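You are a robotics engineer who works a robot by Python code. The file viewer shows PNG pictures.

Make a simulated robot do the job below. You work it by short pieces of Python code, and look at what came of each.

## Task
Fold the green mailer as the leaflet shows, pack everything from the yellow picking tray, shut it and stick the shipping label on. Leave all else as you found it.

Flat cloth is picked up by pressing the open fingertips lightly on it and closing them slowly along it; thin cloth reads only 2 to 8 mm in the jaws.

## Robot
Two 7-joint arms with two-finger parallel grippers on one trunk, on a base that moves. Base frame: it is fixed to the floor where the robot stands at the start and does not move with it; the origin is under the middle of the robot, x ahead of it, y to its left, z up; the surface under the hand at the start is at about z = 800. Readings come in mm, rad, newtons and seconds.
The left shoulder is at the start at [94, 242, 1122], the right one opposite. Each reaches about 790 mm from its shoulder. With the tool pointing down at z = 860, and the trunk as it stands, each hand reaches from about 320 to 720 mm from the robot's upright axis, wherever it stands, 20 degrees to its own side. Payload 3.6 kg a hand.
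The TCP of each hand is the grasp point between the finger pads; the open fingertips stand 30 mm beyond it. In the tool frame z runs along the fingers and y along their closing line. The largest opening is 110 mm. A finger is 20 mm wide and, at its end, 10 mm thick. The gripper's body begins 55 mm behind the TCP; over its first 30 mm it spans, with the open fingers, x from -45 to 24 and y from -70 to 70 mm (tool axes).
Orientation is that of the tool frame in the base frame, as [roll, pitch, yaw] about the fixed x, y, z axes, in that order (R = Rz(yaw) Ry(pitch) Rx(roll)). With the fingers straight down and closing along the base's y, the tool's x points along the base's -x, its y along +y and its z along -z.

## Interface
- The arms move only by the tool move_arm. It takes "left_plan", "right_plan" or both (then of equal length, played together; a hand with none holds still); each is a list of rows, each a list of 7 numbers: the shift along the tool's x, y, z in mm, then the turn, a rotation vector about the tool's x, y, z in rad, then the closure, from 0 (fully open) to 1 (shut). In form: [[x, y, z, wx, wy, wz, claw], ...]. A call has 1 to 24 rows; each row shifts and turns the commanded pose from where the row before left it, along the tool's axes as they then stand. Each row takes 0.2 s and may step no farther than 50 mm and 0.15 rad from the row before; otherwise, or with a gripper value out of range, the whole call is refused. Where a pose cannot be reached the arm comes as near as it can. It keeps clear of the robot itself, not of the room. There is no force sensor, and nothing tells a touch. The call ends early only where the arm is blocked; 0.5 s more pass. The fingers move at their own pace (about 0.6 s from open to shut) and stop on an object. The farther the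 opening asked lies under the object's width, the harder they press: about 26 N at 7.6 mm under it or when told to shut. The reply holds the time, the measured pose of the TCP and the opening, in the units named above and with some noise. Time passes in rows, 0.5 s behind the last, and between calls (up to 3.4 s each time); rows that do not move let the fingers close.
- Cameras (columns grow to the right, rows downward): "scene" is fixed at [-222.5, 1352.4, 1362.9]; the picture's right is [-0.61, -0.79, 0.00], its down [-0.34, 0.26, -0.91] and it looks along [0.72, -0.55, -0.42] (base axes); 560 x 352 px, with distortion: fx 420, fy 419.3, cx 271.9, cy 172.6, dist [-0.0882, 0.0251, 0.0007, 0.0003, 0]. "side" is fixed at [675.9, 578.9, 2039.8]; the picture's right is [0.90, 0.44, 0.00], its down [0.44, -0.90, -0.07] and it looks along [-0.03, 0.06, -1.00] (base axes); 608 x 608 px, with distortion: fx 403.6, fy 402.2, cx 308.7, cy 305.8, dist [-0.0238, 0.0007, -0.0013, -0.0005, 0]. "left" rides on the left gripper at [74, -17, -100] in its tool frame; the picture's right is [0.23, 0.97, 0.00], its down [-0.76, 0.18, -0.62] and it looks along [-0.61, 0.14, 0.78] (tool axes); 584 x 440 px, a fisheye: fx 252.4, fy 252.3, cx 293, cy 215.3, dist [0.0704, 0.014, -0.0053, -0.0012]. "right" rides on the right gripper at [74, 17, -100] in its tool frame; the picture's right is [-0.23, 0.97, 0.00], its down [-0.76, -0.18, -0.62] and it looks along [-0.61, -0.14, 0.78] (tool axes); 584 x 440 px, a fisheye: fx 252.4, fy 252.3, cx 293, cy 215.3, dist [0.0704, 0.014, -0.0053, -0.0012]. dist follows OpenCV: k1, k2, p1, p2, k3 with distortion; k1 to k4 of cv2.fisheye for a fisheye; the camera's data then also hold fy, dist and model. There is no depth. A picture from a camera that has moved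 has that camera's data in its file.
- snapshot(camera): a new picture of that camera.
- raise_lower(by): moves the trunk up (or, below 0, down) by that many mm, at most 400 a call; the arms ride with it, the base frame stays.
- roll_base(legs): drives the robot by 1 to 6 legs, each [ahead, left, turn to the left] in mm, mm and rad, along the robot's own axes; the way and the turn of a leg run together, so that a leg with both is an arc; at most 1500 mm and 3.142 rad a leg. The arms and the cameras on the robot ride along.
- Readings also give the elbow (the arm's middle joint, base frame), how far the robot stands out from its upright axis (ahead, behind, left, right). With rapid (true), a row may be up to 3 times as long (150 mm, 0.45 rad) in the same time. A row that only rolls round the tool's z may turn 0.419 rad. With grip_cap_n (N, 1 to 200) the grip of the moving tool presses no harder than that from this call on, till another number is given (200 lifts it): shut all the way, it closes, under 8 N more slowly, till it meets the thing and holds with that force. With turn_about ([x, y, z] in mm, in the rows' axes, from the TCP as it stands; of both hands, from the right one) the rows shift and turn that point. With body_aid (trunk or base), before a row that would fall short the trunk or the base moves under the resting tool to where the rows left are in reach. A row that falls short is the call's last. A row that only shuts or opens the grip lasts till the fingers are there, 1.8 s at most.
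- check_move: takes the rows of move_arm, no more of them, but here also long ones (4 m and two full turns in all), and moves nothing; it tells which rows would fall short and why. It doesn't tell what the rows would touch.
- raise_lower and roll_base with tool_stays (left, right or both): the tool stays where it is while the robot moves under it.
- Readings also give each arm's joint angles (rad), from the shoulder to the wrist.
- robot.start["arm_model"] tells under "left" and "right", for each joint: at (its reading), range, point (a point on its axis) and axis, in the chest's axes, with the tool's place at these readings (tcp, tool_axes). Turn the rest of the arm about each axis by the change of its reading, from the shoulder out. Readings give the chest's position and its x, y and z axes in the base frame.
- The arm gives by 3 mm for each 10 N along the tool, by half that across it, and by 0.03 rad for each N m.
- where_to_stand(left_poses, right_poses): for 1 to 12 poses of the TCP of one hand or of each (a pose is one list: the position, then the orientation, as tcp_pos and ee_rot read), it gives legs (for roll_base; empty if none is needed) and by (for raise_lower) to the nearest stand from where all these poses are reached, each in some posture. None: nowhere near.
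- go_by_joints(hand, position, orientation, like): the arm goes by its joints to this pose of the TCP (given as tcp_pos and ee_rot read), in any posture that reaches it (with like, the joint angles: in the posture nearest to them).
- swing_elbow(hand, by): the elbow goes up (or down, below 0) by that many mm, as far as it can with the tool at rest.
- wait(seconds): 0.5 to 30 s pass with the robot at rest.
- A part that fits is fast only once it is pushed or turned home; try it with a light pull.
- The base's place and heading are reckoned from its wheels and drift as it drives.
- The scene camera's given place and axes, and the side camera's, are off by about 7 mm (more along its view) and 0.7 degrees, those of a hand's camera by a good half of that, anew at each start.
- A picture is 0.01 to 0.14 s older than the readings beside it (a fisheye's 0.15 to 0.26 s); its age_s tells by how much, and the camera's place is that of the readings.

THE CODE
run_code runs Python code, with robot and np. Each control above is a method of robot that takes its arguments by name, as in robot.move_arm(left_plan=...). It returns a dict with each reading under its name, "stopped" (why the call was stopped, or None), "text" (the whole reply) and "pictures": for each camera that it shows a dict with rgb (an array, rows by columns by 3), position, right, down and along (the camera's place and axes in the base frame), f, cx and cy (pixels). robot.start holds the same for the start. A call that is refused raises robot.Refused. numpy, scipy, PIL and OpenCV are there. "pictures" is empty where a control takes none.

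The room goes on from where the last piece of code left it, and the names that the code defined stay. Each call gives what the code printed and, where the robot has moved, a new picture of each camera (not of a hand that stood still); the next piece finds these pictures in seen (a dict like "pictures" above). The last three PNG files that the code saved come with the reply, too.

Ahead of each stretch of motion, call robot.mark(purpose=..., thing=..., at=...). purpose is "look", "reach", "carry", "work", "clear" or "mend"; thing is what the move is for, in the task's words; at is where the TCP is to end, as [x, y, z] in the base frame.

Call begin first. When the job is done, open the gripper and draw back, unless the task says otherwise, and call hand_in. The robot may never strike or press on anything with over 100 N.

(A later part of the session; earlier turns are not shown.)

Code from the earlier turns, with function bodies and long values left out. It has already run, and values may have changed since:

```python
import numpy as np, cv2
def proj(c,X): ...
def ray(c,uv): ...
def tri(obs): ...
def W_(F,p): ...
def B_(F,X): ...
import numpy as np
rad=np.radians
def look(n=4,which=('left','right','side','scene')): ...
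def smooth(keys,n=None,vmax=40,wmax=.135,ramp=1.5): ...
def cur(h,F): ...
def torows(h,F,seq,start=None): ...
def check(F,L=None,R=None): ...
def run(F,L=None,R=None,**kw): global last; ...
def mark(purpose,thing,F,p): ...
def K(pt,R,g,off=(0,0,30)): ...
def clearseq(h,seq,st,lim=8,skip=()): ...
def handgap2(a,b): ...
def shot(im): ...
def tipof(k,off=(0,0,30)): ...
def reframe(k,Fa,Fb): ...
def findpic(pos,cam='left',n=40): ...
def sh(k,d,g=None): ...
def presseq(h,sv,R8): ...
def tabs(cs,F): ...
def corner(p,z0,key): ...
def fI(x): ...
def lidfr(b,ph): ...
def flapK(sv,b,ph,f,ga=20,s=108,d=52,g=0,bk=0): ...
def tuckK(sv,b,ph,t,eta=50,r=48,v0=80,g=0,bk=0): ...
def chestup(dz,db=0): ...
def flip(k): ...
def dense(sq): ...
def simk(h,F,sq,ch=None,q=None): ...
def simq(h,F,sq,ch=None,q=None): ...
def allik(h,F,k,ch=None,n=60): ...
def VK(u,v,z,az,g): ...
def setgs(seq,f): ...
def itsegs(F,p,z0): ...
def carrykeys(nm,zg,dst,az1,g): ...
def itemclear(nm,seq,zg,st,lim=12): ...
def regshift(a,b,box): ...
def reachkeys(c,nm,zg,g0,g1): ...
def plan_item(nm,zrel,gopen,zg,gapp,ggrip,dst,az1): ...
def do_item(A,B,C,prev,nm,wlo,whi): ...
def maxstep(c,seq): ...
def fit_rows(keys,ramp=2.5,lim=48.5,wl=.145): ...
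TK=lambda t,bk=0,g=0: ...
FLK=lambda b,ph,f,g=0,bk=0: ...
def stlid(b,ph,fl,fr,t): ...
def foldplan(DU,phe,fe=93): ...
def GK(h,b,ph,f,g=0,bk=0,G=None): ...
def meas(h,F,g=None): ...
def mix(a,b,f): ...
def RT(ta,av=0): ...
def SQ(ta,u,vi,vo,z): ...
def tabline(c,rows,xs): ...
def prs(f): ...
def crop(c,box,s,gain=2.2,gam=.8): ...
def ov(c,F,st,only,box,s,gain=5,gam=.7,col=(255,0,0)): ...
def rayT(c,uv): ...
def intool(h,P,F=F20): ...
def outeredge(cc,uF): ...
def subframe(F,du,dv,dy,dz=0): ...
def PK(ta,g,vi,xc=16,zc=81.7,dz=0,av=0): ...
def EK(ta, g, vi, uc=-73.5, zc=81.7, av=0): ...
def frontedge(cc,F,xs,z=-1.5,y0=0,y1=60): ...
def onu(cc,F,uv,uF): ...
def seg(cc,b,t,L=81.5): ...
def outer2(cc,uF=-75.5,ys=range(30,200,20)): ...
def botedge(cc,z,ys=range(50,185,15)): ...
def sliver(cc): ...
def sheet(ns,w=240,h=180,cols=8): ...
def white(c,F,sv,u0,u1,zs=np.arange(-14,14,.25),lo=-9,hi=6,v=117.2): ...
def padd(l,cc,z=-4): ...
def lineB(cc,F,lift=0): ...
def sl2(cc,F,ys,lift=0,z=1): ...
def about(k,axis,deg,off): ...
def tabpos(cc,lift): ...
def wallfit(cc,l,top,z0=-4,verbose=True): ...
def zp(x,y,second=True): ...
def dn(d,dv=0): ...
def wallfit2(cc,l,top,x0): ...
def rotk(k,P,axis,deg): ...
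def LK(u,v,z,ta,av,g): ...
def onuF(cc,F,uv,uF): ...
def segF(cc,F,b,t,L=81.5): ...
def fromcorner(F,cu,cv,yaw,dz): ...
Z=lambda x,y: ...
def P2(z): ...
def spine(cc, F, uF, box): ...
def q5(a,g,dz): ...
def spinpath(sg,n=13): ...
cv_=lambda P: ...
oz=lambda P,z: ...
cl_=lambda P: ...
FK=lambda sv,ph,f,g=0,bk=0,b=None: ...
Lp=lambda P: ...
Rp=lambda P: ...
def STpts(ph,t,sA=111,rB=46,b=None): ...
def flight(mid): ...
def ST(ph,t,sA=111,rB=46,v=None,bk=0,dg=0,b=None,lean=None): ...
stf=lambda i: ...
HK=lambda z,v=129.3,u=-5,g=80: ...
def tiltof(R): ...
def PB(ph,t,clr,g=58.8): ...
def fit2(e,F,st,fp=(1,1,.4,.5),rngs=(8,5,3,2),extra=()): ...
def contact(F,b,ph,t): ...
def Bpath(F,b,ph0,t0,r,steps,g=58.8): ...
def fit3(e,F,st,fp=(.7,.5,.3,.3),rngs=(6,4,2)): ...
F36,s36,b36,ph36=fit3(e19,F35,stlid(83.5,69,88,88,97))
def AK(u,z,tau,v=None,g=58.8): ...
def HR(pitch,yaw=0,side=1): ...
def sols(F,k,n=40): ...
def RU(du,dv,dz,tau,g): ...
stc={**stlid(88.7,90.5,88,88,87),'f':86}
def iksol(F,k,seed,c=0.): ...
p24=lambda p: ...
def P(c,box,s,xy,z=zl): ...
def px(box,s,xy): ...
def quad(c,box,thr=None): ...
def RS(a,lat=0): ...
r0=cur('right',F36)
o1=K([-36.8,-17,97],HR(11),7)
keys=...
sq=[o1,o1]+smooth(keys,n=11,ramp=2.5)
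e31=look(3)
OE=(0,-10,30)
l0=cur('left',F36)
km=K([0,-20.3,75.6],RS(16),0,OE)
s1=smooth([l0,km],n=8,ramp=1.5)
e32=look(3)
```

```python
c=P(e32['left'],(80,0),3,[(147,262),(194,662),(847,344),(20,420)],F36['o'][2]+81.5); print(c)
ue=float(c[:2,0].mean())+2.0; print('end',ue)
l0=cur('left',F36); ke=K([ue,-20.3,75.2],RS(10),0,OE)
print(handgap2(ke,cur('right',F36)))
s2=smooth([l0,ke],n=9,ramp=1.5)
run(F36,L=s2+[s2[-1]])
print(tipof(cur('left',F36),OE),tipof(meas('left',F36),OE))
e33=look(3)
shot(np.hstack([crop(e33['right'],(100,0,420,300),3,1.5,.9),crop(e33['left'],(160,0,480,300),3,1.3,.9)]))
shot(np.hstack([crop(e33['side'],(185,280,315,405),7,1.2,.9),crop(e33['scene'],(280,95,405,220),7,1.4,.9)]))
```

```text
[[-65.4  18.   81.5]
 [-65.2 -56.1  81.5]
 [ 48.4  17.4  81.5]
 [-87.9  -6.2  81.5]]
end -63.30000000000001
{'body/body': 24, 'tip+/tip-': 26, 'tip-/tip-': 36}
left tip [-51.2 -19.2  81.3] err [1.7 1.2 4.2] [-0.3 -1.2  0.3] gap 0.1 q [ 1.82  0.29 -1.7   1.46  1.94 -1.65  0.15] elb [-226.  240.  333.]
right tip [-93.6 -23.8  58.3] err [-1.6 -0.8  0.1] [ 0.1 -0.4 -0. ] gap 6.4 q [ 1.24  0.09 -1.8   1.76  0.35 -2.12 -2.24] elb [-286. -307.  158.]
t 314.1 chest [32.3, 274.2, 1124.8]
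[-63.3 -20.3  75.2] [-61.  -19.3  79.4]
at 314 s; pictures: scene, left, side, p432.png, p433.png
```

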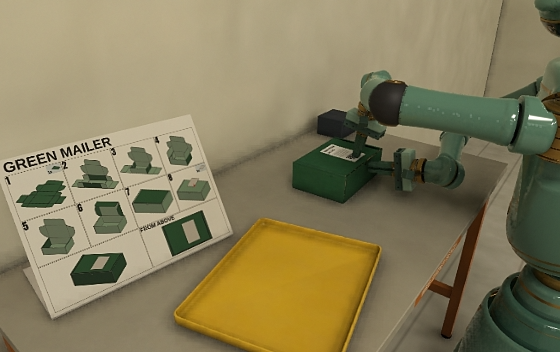

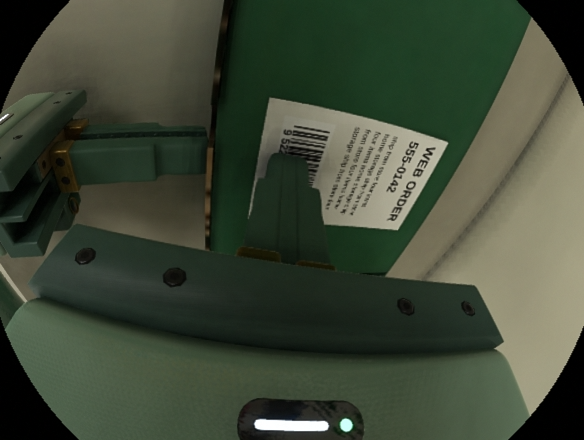

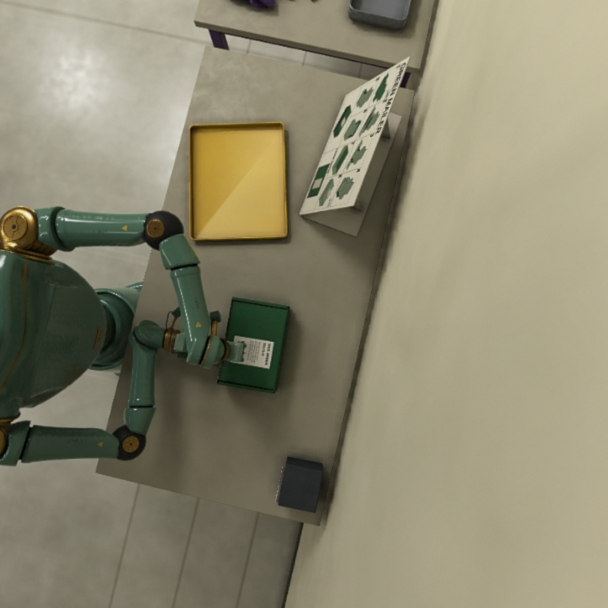

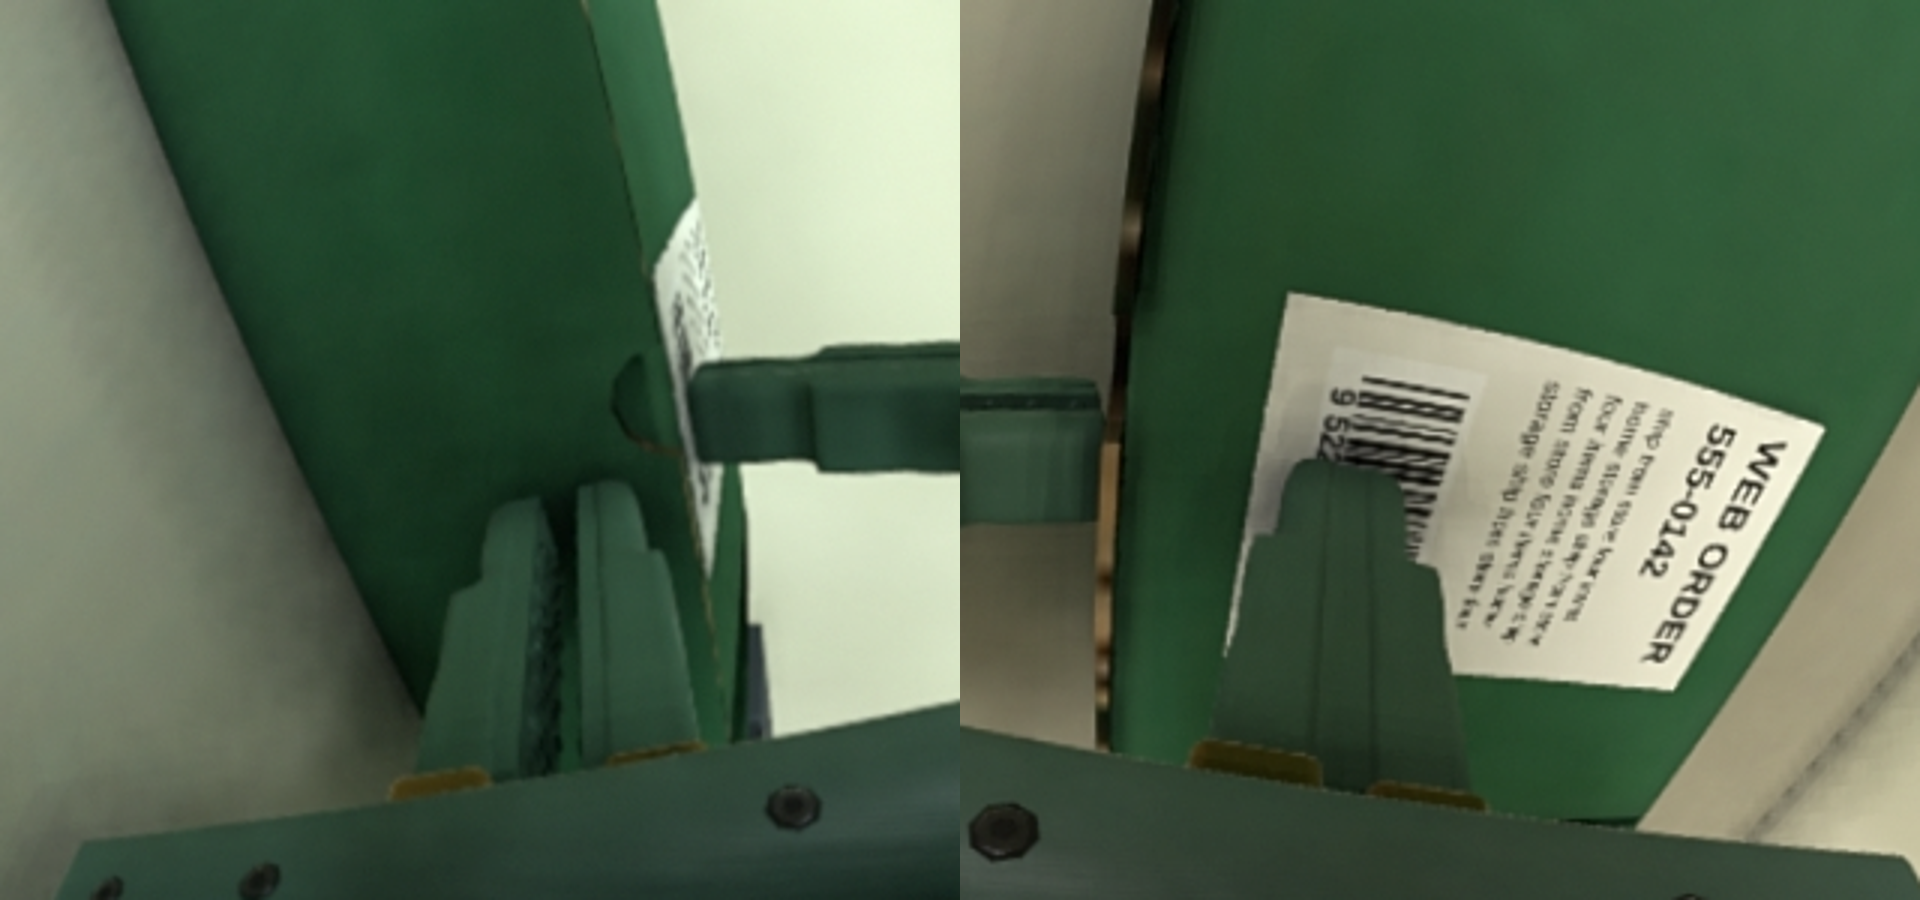

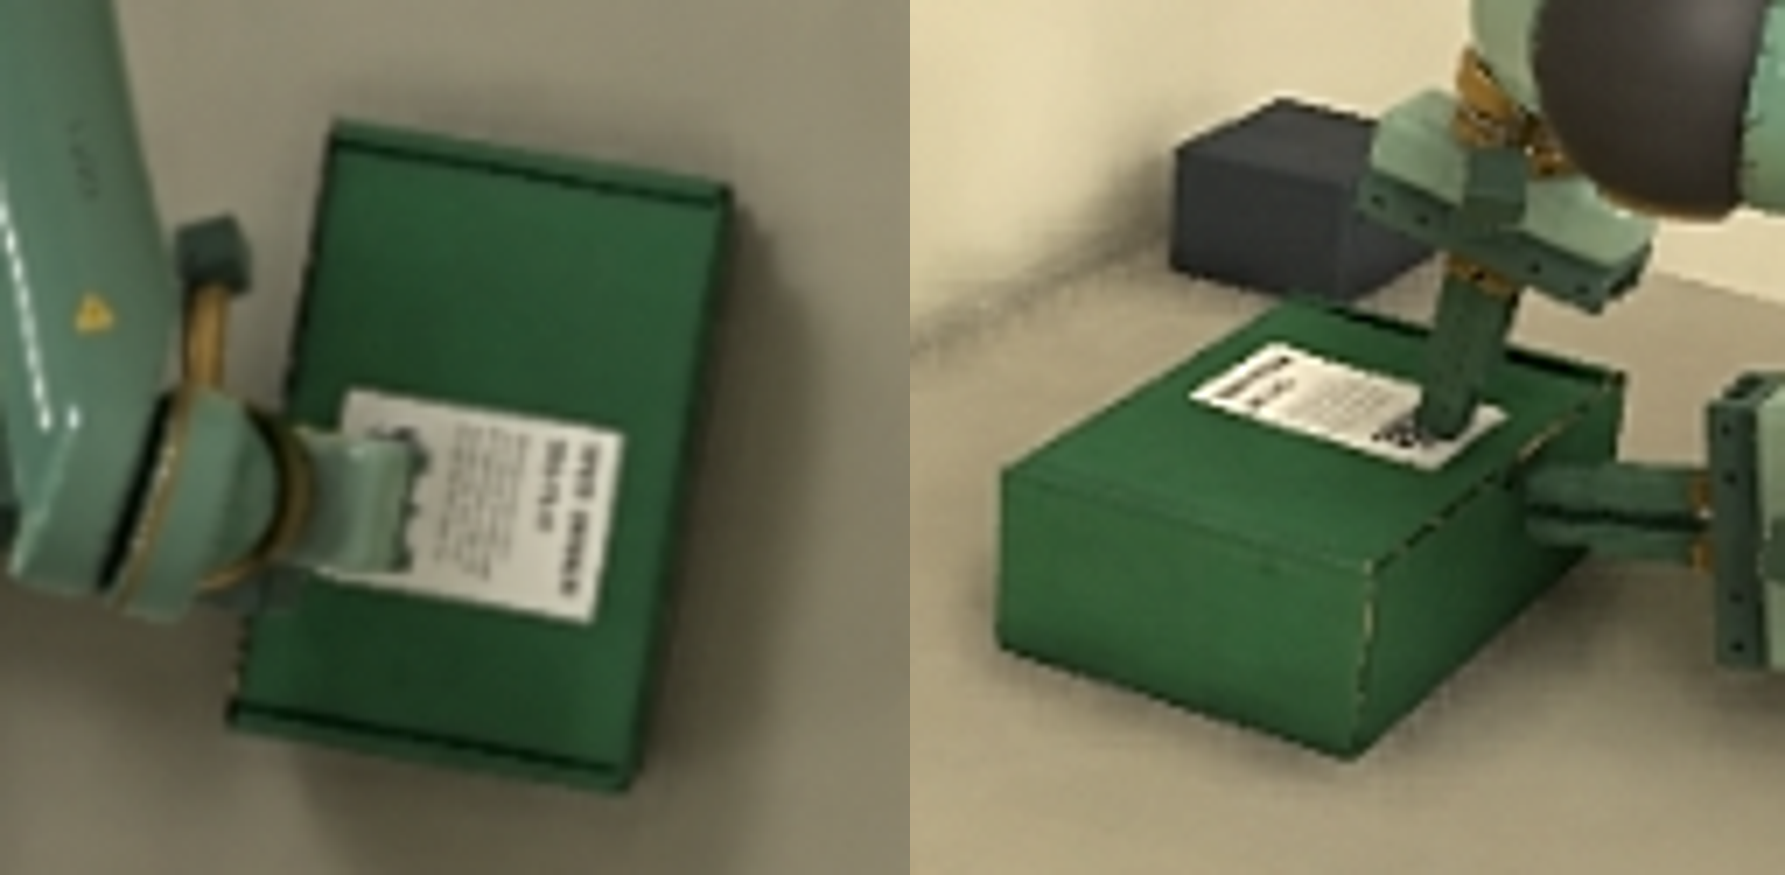

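```python
l0=cur('left',F36)
kp=K([-67,-20.3,73.2],RS(9),0,OE)
A=[mix(l0,kp,.55),kp,kp]
up=K([-67,-19,96],RS(9),0,OE)
keys=[kp,up,K([-66,20,150],RS(11),30),K([-95,110,205],RS(14,5),80),K([-135,185,225],RS(16,8),110)]
Bq=smooth(keys,n=11,ramp=3)
print(maxstep(kp,Bq)); print([(*map(float,tipof(k)),round(k[2])) for k in Bq])
print([min(handgap2(k,cur('right',F36)).values()) for k in A+Bq]); print(simq('left',F36,[l0]+A+Bq)[0]); clearseq('left',Bq[1:],stc,8)
check(F36,L=A+Bq)
```

```text
(np.float64(37.884306523813144), np.float64(0.032868049011004916))
[(-57.1, -20.2, 81.1, 0), (-57.1, -18.9, 98.7, 1), (-59.8, -5.4, 124.9, 14), (-66.3, 21.1, 151.0, 31), (-73.8, 47.9, 172.3, 47), (-83.3, 78.1, 190.6, 63), (-94.5, 108.8, 204.5, 79), (-108.4, 138.9, 214.8, 92), (-122.5, 164.4, 221.5, 102), (-131.8, 179.8, 224.3, 108), (-135.0, 185.0, 225.0, 110)]
[23, 22, 22, 24, 34, 52, 67, 69, 85, 97, 104, 118, 128, 131]
1:q2 0.69 | 2:q2 0.69 | 3:q2 0.69 | 4:q2 0.69 | 5:q2 0.69 | 6:q2 0.74 | 7:q5 0.78 | 8:q5 0.75 | 9:q5 0.72 | 10:q4 0.64 | 11:q4 0.56 | 12:q4 0.50 | 13:q4 0.46 | 14:q4 0.45
left 14 rows, max step 37.9 0.033
every row is in reach
at 314 s; pictures: scene, side
```

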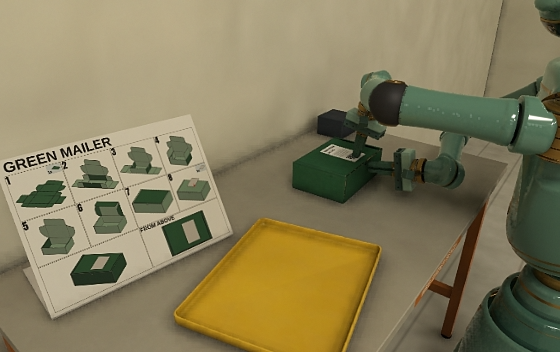

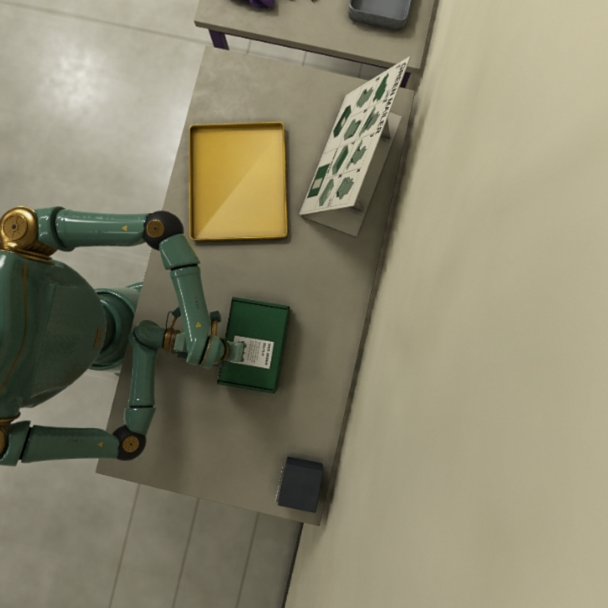

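```python
mark('work','shipping label',F36,kp[0])
run(F36,L=A)
print(tipof(meas('left',F36),OE))
mark('clear','shipping label',F36,Bq[-1][0])
run(F36,L=Bq)
e34=look(6)
shot(np.hstack([crop(e34['right'],(280,40,380,210),5.3,1.3,.9)[:900],crop(e34['left'],(0,0,584,440),2.05,1.3,.9)[:900]]))
shot(np.hstack([crop(e34['side'],(205,285,305,405),7.5,1.3,.9),crop(e34['scene'],(285,125,385,215),10,1.4,.9)]))
```

```text
left tip [-52.5 -20.3  82.9] err [4.1 0.1 8. ] [-0.2 -1.1  0.1] gap 0.1 q [ 1.82  0.29 -1.7   1.45  1.96 -1.66  0.15] elb [-226.  238.  334.]
right tip [-93.6 -23.8  58.3] err [-1.6 -0.8  0.1] [ 0.1 -0.4 -0. ] gap 6.4 q [ 1.24  0.09 -1.8   1.76  0.35 -2.12 -2.24] elb [-286. -307.  158.]
t 315.0 chest [32.3, 274.3, 1124.8]
[-62.3 -20.3  81.1]
left tip [-135.   184.9  225.2] err [-0.2  0.   0.2] [-0.4 -0.3  0.2] gap 108.0 q [ 2.07  1.1  -1.54  2.08  2.22 -1.8   0.  ] elb [-364.  444.  374.]
right tip [-92.8 -22.9  58.9] err [-0.8  0.1  0.8] [-0.2 -0.2  0.1] gap 6.3 q [ 1.24  0.09 -1.8   1.76  0.35 -2.12 -2.24] elb [-286. -304.  156.]
t 317.5 chest [32.5, 274.6, 1124.8]
at 318 s; pictures: scene, left, side, p434.png, p435.png
```

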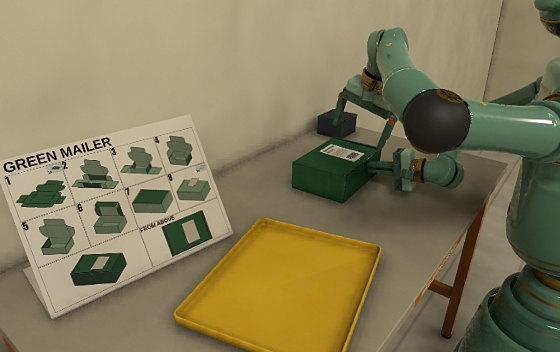

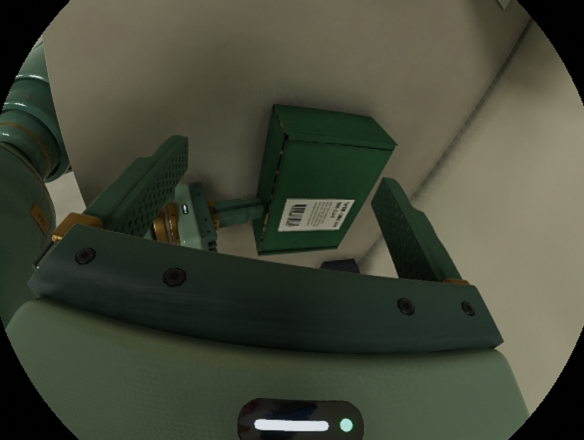

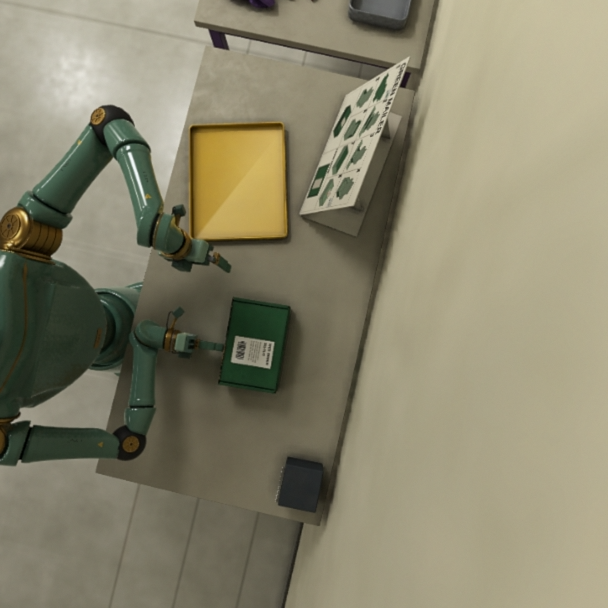

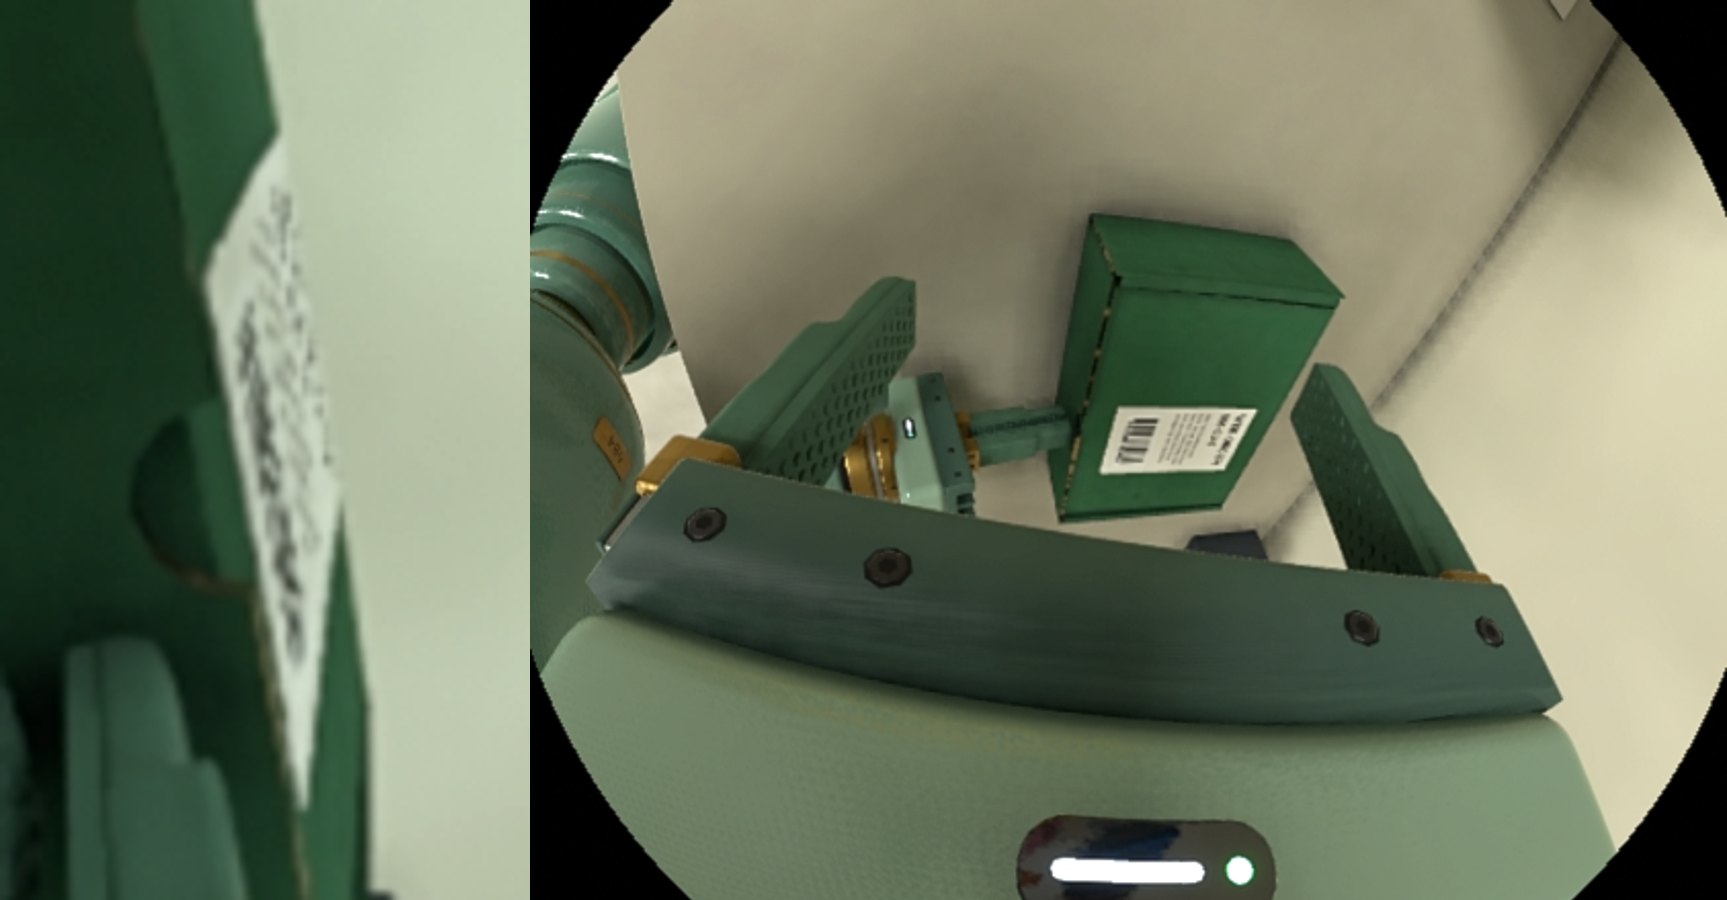

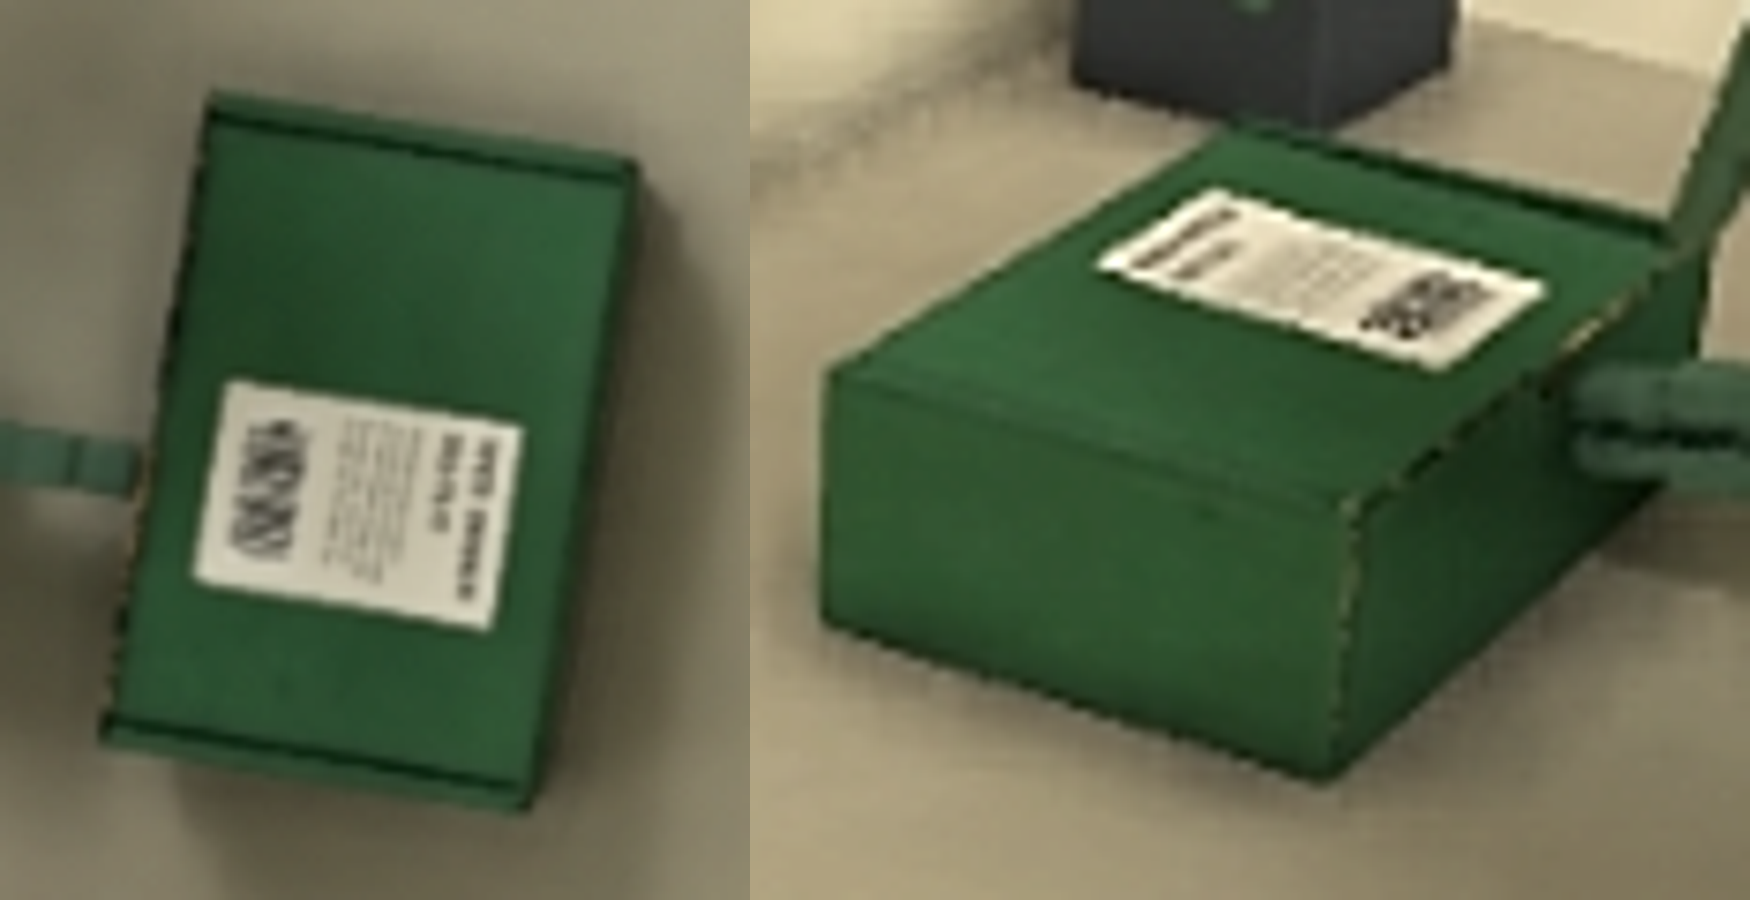

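```python
e35=look(16,('right','side','scene','left'))
def rotcrop(c,cen,ang,w,h,sx,sy,gain=1.2,gam=.9):
    im=np.clip((np.clip(c['rgb']/255.*gain,0,1)**gam)*255,0,255).astype(np.uint8)
    ca,sa=np.cos(rad(ang)),np.sin(rad(ang))
    X,Y=np.meshgrid((np.arange(w*sx)-w*sx/2)/sx,(np.arange(h*sy)-h*sy/2)/sy)
    return cv2.remap(im,(cen[0]+ca*X-sa*Y).astype(np.float32),(cen[1]+sa*X+ca*Y).astype(np.float32),cv2.INTER_CUBIC)
shot(rotcrop(e35['right'],(333,115),80,200,44,9,20,1.4,.8))
print(B_(F36,e35['right']['position']))
shot(crop(e35['left'],(245,125,405,265),8,1.4,.9))
```

```text
[-217.78   51.06  101.69]
at 318 s; pictures: p436.png, p437.png
```

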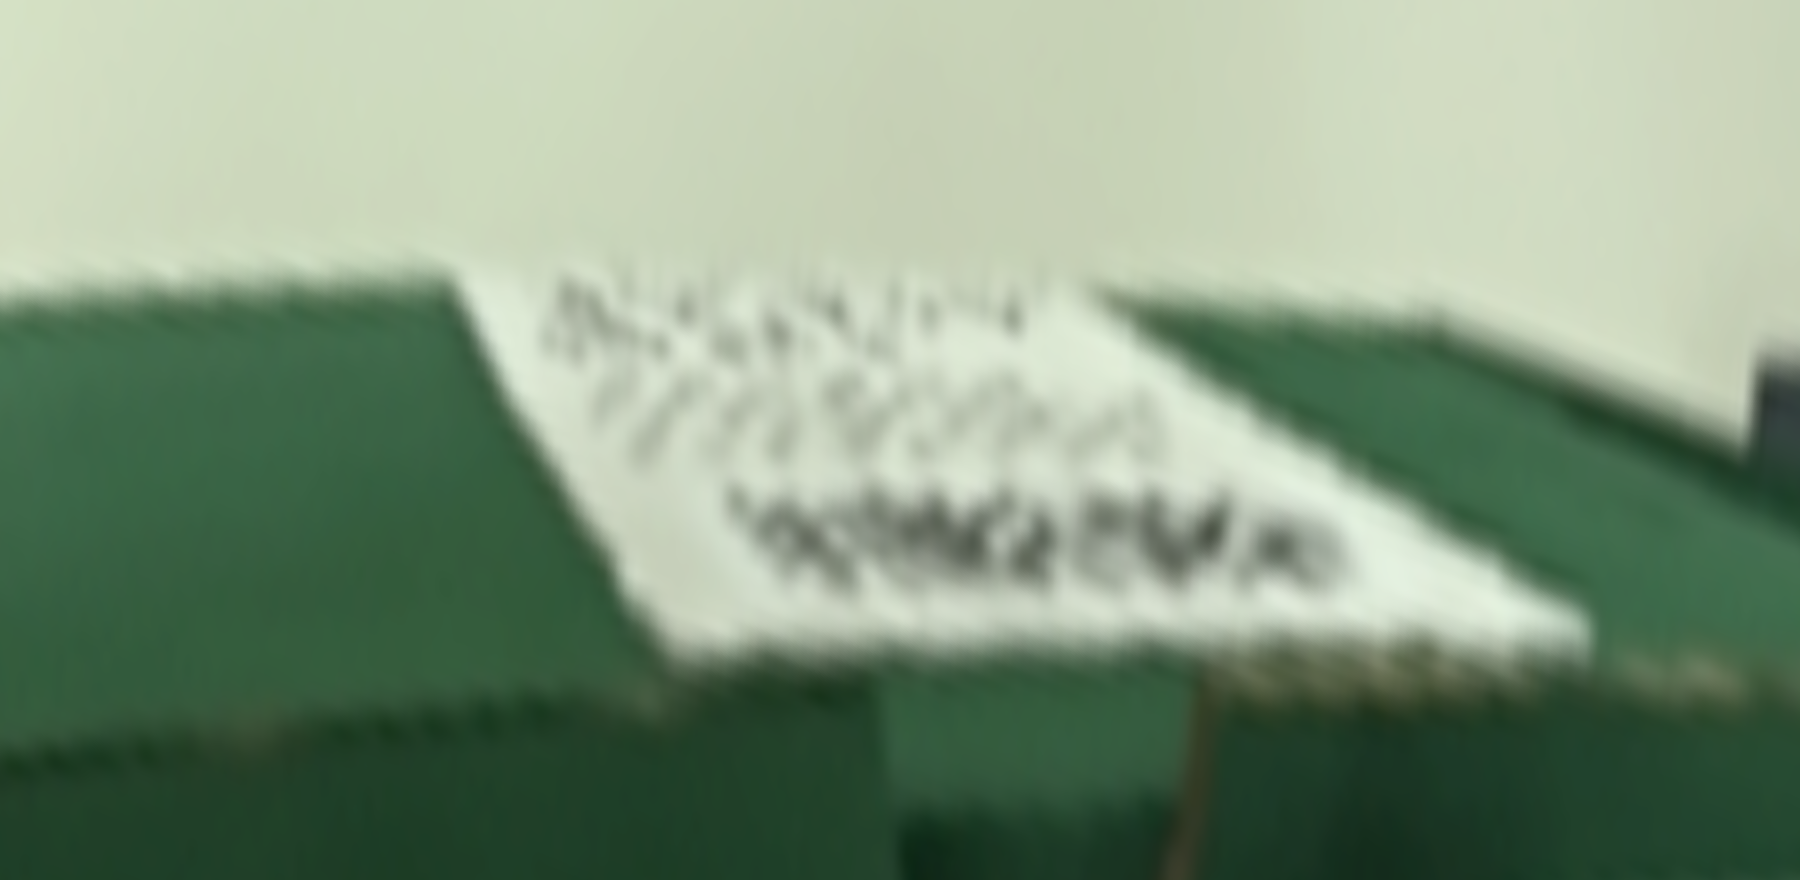

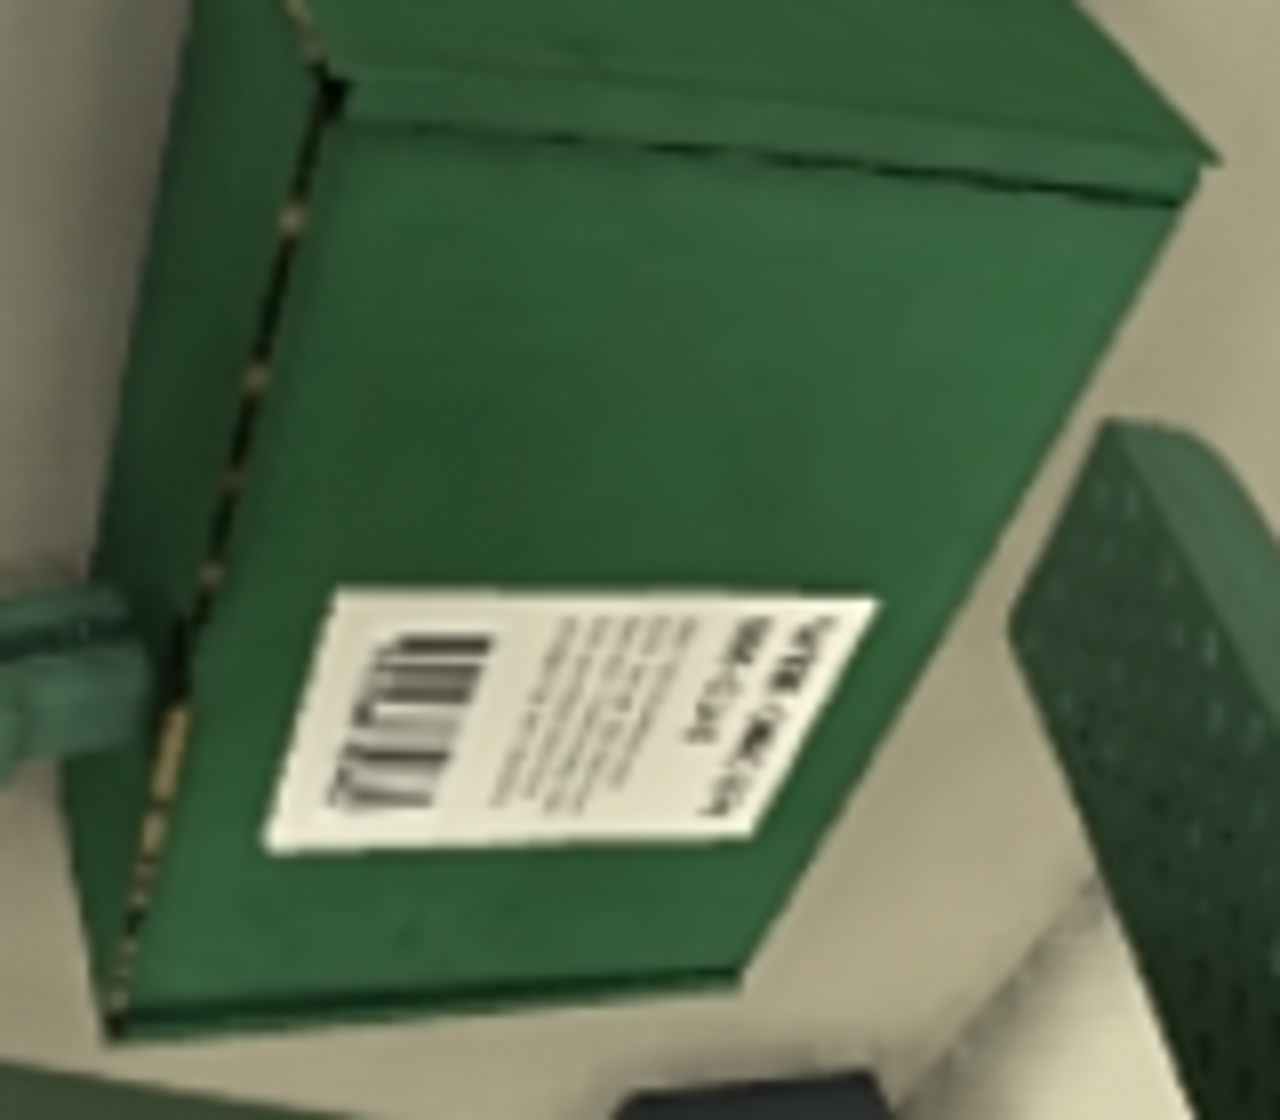

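```python
def rp(xy,cen=(333,115),ang=80,w=200,h=44,sx=9,sy=20):
    X=(xy[0]-w*sx/2)/sx; Y=(xy[1]-h*sy/2)/sy; ca,sa=np.cos(rad(ang)),np.sin(rad(ang)); return np.array([cen[0]+ca*X-sa*Y,cen[1]+sa*X+ca*Y])
def onu(c,uv,u):
    o=B_(F36,c['position']); d=B_(F36,c['position']+ray(c,uv)[0])-o; return (o+d*(u-o[0])/d[0]).round(1)
c=e35['right']
for nm,xy,u in (('hinge',(50,308),76),('hinge',(420,282),76),('hinge',(1150,297),76),('hinge',(1400,325),76),('farL',(452,275),49),('farR',(1095,288),49),('frontL',(668,665),-65),('frontR',(1590,640),-65),('lid front',(1050,812),-84),('wall top',(400,715),-88)):
    print(nm,onu(c,rp(xy),u))
# multi-view corners
lb=(245,125)
cor={'BL':[(e35['left'],px(lb,8,(883,599))),(e33['left'],px((160,0),3,(1826-960,429))),(e32['left'],px((80,0),3,(1807-960,344))),(e34['side'],px((205,285),7.5,(526,426))),(e34['scene'],px((285,125),10,(1092-750,265)))],
'FL':[(e35['left'],px(lb,8,(337,588))),(e33['left'],px((160,0),3,(1289-960,292))),(e34['side'],px((205,285),7.5,(227,379))),(e34['scene'],px((285,125),10,(1443-750,371)))],
'BR':[(e35['left'],px(lb,8,(752,837))),(e33['left'],px((160,0),3,(1673-960,691))),(e34['side'],px((205,285),7.5,(491,632))),(e34['scene'],px((285,125),10,(1212-750,187)))],
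'FR':[(e35['left'],px(lb,8,(262,856))),(e34['side'],px((205,285),7.5,(193,581))),(e34['scene'],px((285,125),10,(1550-750,288)))]}
for k,o in cor.items():
    X,e=tri(o); print(k,B_(F36,X).round(1),np.round(e,1))
print('box top corners (side)',P(e34['side'],(205,285),7.5,[(212,92),(638,162),(528,812),(101,740)],F36['o'][2]+82))
print('label (side)',P(e34['side'],(205,285),7.5,[(227,379),(526,426),(491,632),(193,581)],F36['o'][2]+81))
```

```text
hinge [76.  62.9 82.5]
hinge [76.  19.6 83.2]
hinge [ 76.  -77.4  83.6]
hinge [  76.  -117.1   83.3]
farL [49.  18.9 85.2]
farR [ 49.  -58.1  85.6]
frontL [-65.   18.5  80.8]
frontR [-65.  -55.2  81.4]
lid front [-84.   -1.5  78.9]
wall top [-88.   38.3  83.2]
BL [52.  17.9 80.2] [2.4 2.2 2.4 2.2 1.3]
FL [-63.9  18.4  77.6] [1.7 2.9 0.9 0.4]
BR [ 52.9 -60.   80.8] [1.8 3.2 0.6 1.5]
FR [-62.  -59.6  77.9] [1.  0.3 0.9]
box top corners (side) [[ -87.1  126.3   82. ]
 [  78.5  126.4   82. ]
 [  78.5 -123.9   82. ]
 [ -85.5 -123.9   82. ]]
label (side) [[-62.4  18.7  81. ]
 [ 53.2  19.8  81. ]
 [ 53.2 -59.5  81. ]
 [-61.8 -59.1  81. ]]
at 318 s; pictures: none, as the robot has not moved
```

```python
from scipy.ndimage import map_coordinates
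def trace(c,v0,us,z=81.,sg=1,rng=7):
    g=(c['rgb'].astype(float)/255)**2.2; g=g[...,0]+g[...,2]; out=[]
    for u in us:
        vs=v0+sg*np.linspace(-rng,rng,113); acc=0
        for du in (-1.5,0,1.5):
            q=proj(c,W_(F36,np.c_[np.full_like(vs,u+du),vs,np.full_like(vs,z)])); acc=acc+map_coordinates(g,[q[:,1],q[:,0]],order=1)
        hi,lo=acc[:112//5].max() if 0 else np.median(acc[18:36]),np.median(acc[-20:]); 
        if hi<2.5*lo: out.append(np.nan); continue
        t=(hi+lo)/2; i=np.where(acc>t)[0][-1]
        out.append(vs[i]+(vs[min(i+1,112)]-vs[i])*(acc[i]-t)/max(acc[i]-acc[min(i+1,112)],1e-6))
    return np.array(out)
us=np.arange(-58,50,6.)
np.set_printoptions(linewidth=200)
print('u     ',us)
for nm,e in (('e32',e32),('e33',e33),('e35',e35)):
    print(nm,B_(F36,e['left']['position']).round(0))
    print(' left ',trace(e['left'],18.3,us).round(1)); print(' right',trace(e['left'],-58.5,us,sg=-1).round(1))
print('e31',B_(F36,e31['left']['position']).round(0)); print(' left ',trace(e31['left'],18.3,us+7).round(1)); print(' right',trace(e31['left'],-58.5,us+7,sg=-1).round(1))
shot(crop(e33['left'],(255,85,465,245),8,1.2,1.3))
```

```text
u      [-58. -52. -46. -40. -34. -28. -22. -16. -10.  -4.   2.   8.  14.  20.  26.  32.  38.  44.]
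e32 [-34.  45. 197.]
 left  [17.7 17.6 17.6 17.5 17.4 17.4 17.4 17.4 17.4 17.6 17.6 17.5 17.4 17.4 17.3 17.3 17.2 17.2]
 right [-56.9 -57.2 -57.5 -58.  -58.2 -58.4 -58.5 -58.4 -58.2 -58.1   nan   nan   nan   nan   nan   nan   nan   nan]
e33 [-85.  46. 197.]
 left  [18.6 18.6 18.6 18.5 18.5 18.5 18.5 18.5 18.5 18.4 18.4 18.4 18.4 18.2 18.1 18.1 18.  18. ]
 right [  nan   nan   nan   nan   nan   nan   nan -55.7 -55.8 -56.1 -56.1 -56.3 -56.5 -56.9 -57.  -57.5 -57.5 -58. ]
e35 [-177.  266.  328.]
 left  [19.9 19.7 19.5 19.4 19.3 18.8 18.7 18.6 18.5 18.4 18.6 18.6 18.5 18.1 17.9 17.8 17.6 17.5]
 right [-56.3 -55.9 -56.1 -56.2 -56.4 -56.7 -56.8 -57.1 -57.  -57.1 -57.1 -57.  -57.1 -57.3 -57.4 -57.6 -58.1 -58.3]
e31 [  9.  45. 194.]
 left  [17.3 17.3 17.3 17.3 17.2 17.2 17.3 17.4 17.5 17.6 17.6 17.8 17.7 17.7 17.6 17.5 17.5 17.6]
 right [  nan -55.5 -57.5 -59.2 -59.2 -59.5 -59.4 -59.1 -58.7 -58.3 -57.9 -57.4 -57.3 -57.2 -57.5 -57.5 -57.6   nan]
at 318 s; pictures: p438.png
```

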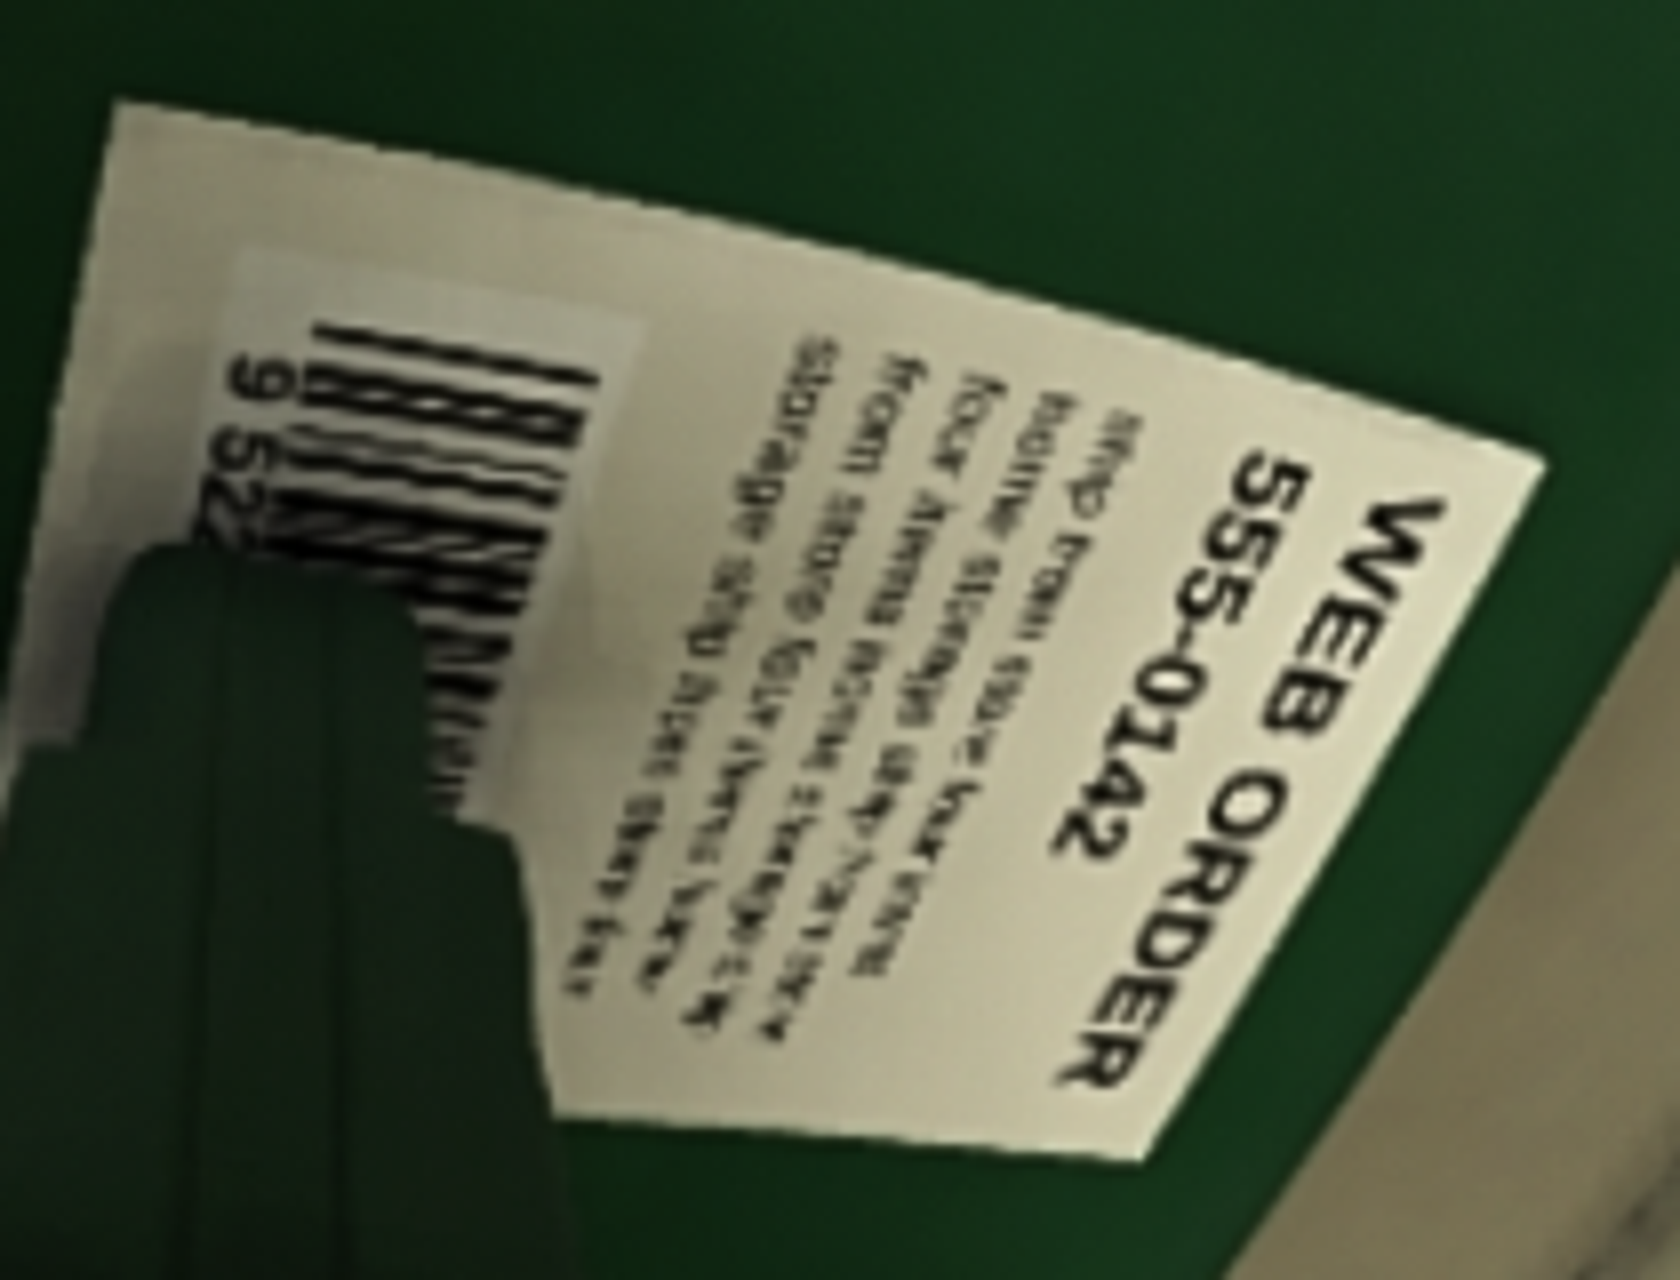

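```python
r0=cur('right',F36)
keys=[r0,K([-116,-25,68],HR(11),7),K([-138,-75,125],HR(16),45),K([-140,-200,195],HR(24),110)]
sq=smooth(keys,n=10,ramp=3); print(maxstep(r0,sq)); print([(*map(float,tipof(k)),round(k[2])) for k in sq])
st2={**stc,'f':90}; F37=subframe(F36,-4.5,0.5,0)
clearseq('right',[reframe(k,F36,F37) for k in sq],st2,7); print(simq('right',F36,[r0]+sq)[0])
txt=robot.check_move(right_plan=torows('right',F36,sq))['text']; print(txt)
if 'every row is in reach' in txt:
    mark('clear','green mailer',F36,sq[-1][0])
    run(F36,R=sq)
    e36=look(8)
    shot(np.hstack([crop(e36['side'],(205,285,305,405),7.5,1.3,.9),crop(e36['scene'],(285,125,385,215),10,1.4,.9)]))
    shot(np.hstack([crop(e36['right'],(0,0,584,440),1.6,1.3,.9),crop(e36['left'],(245,125,405,265),704/140,1.4,.9)[:704]]))
```

```text
(np.float64(40.64191725081919), np.float64(0.0389492851294678))
[(-98.6, -23.1, 59.9, 7), (-114.9, -24.8, 67.0, 7), (-127.5, -35.8, 85.4, 20), (-136.6, -62.3, 113.8, 37), (-138.3, -89.0, 136.1, 54), (-138.8, -117.3, 155.7, 70), (-139.3, -148.3, 173.4, 86), (-139.7, -176.3, 186.2, 99), (-139.9, -193.9, 192.9, 107), (-140.0, -200.0, 195.0, 110)]
1:q2 0.50 | 2:q2 0.51 | 3:q2 0.54 | 4:q4 0.39 | 5:q4 0.27 | 6:q4 0.16 | 7:q4 0.07 | 8:q4 0.01 | 9:E6 | 10:E9
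right hand would fall short: row 9, 10 (row 9: joint 4 at its end (1 is at the shoulder); short by 11.0 mm and 0.0 rad; the last pose is in reach with the trunk moved by 50.0 mm; with body_aid the robot looks for a place from which the rows are in reach)
at 318 s; pictures: scene, side
```

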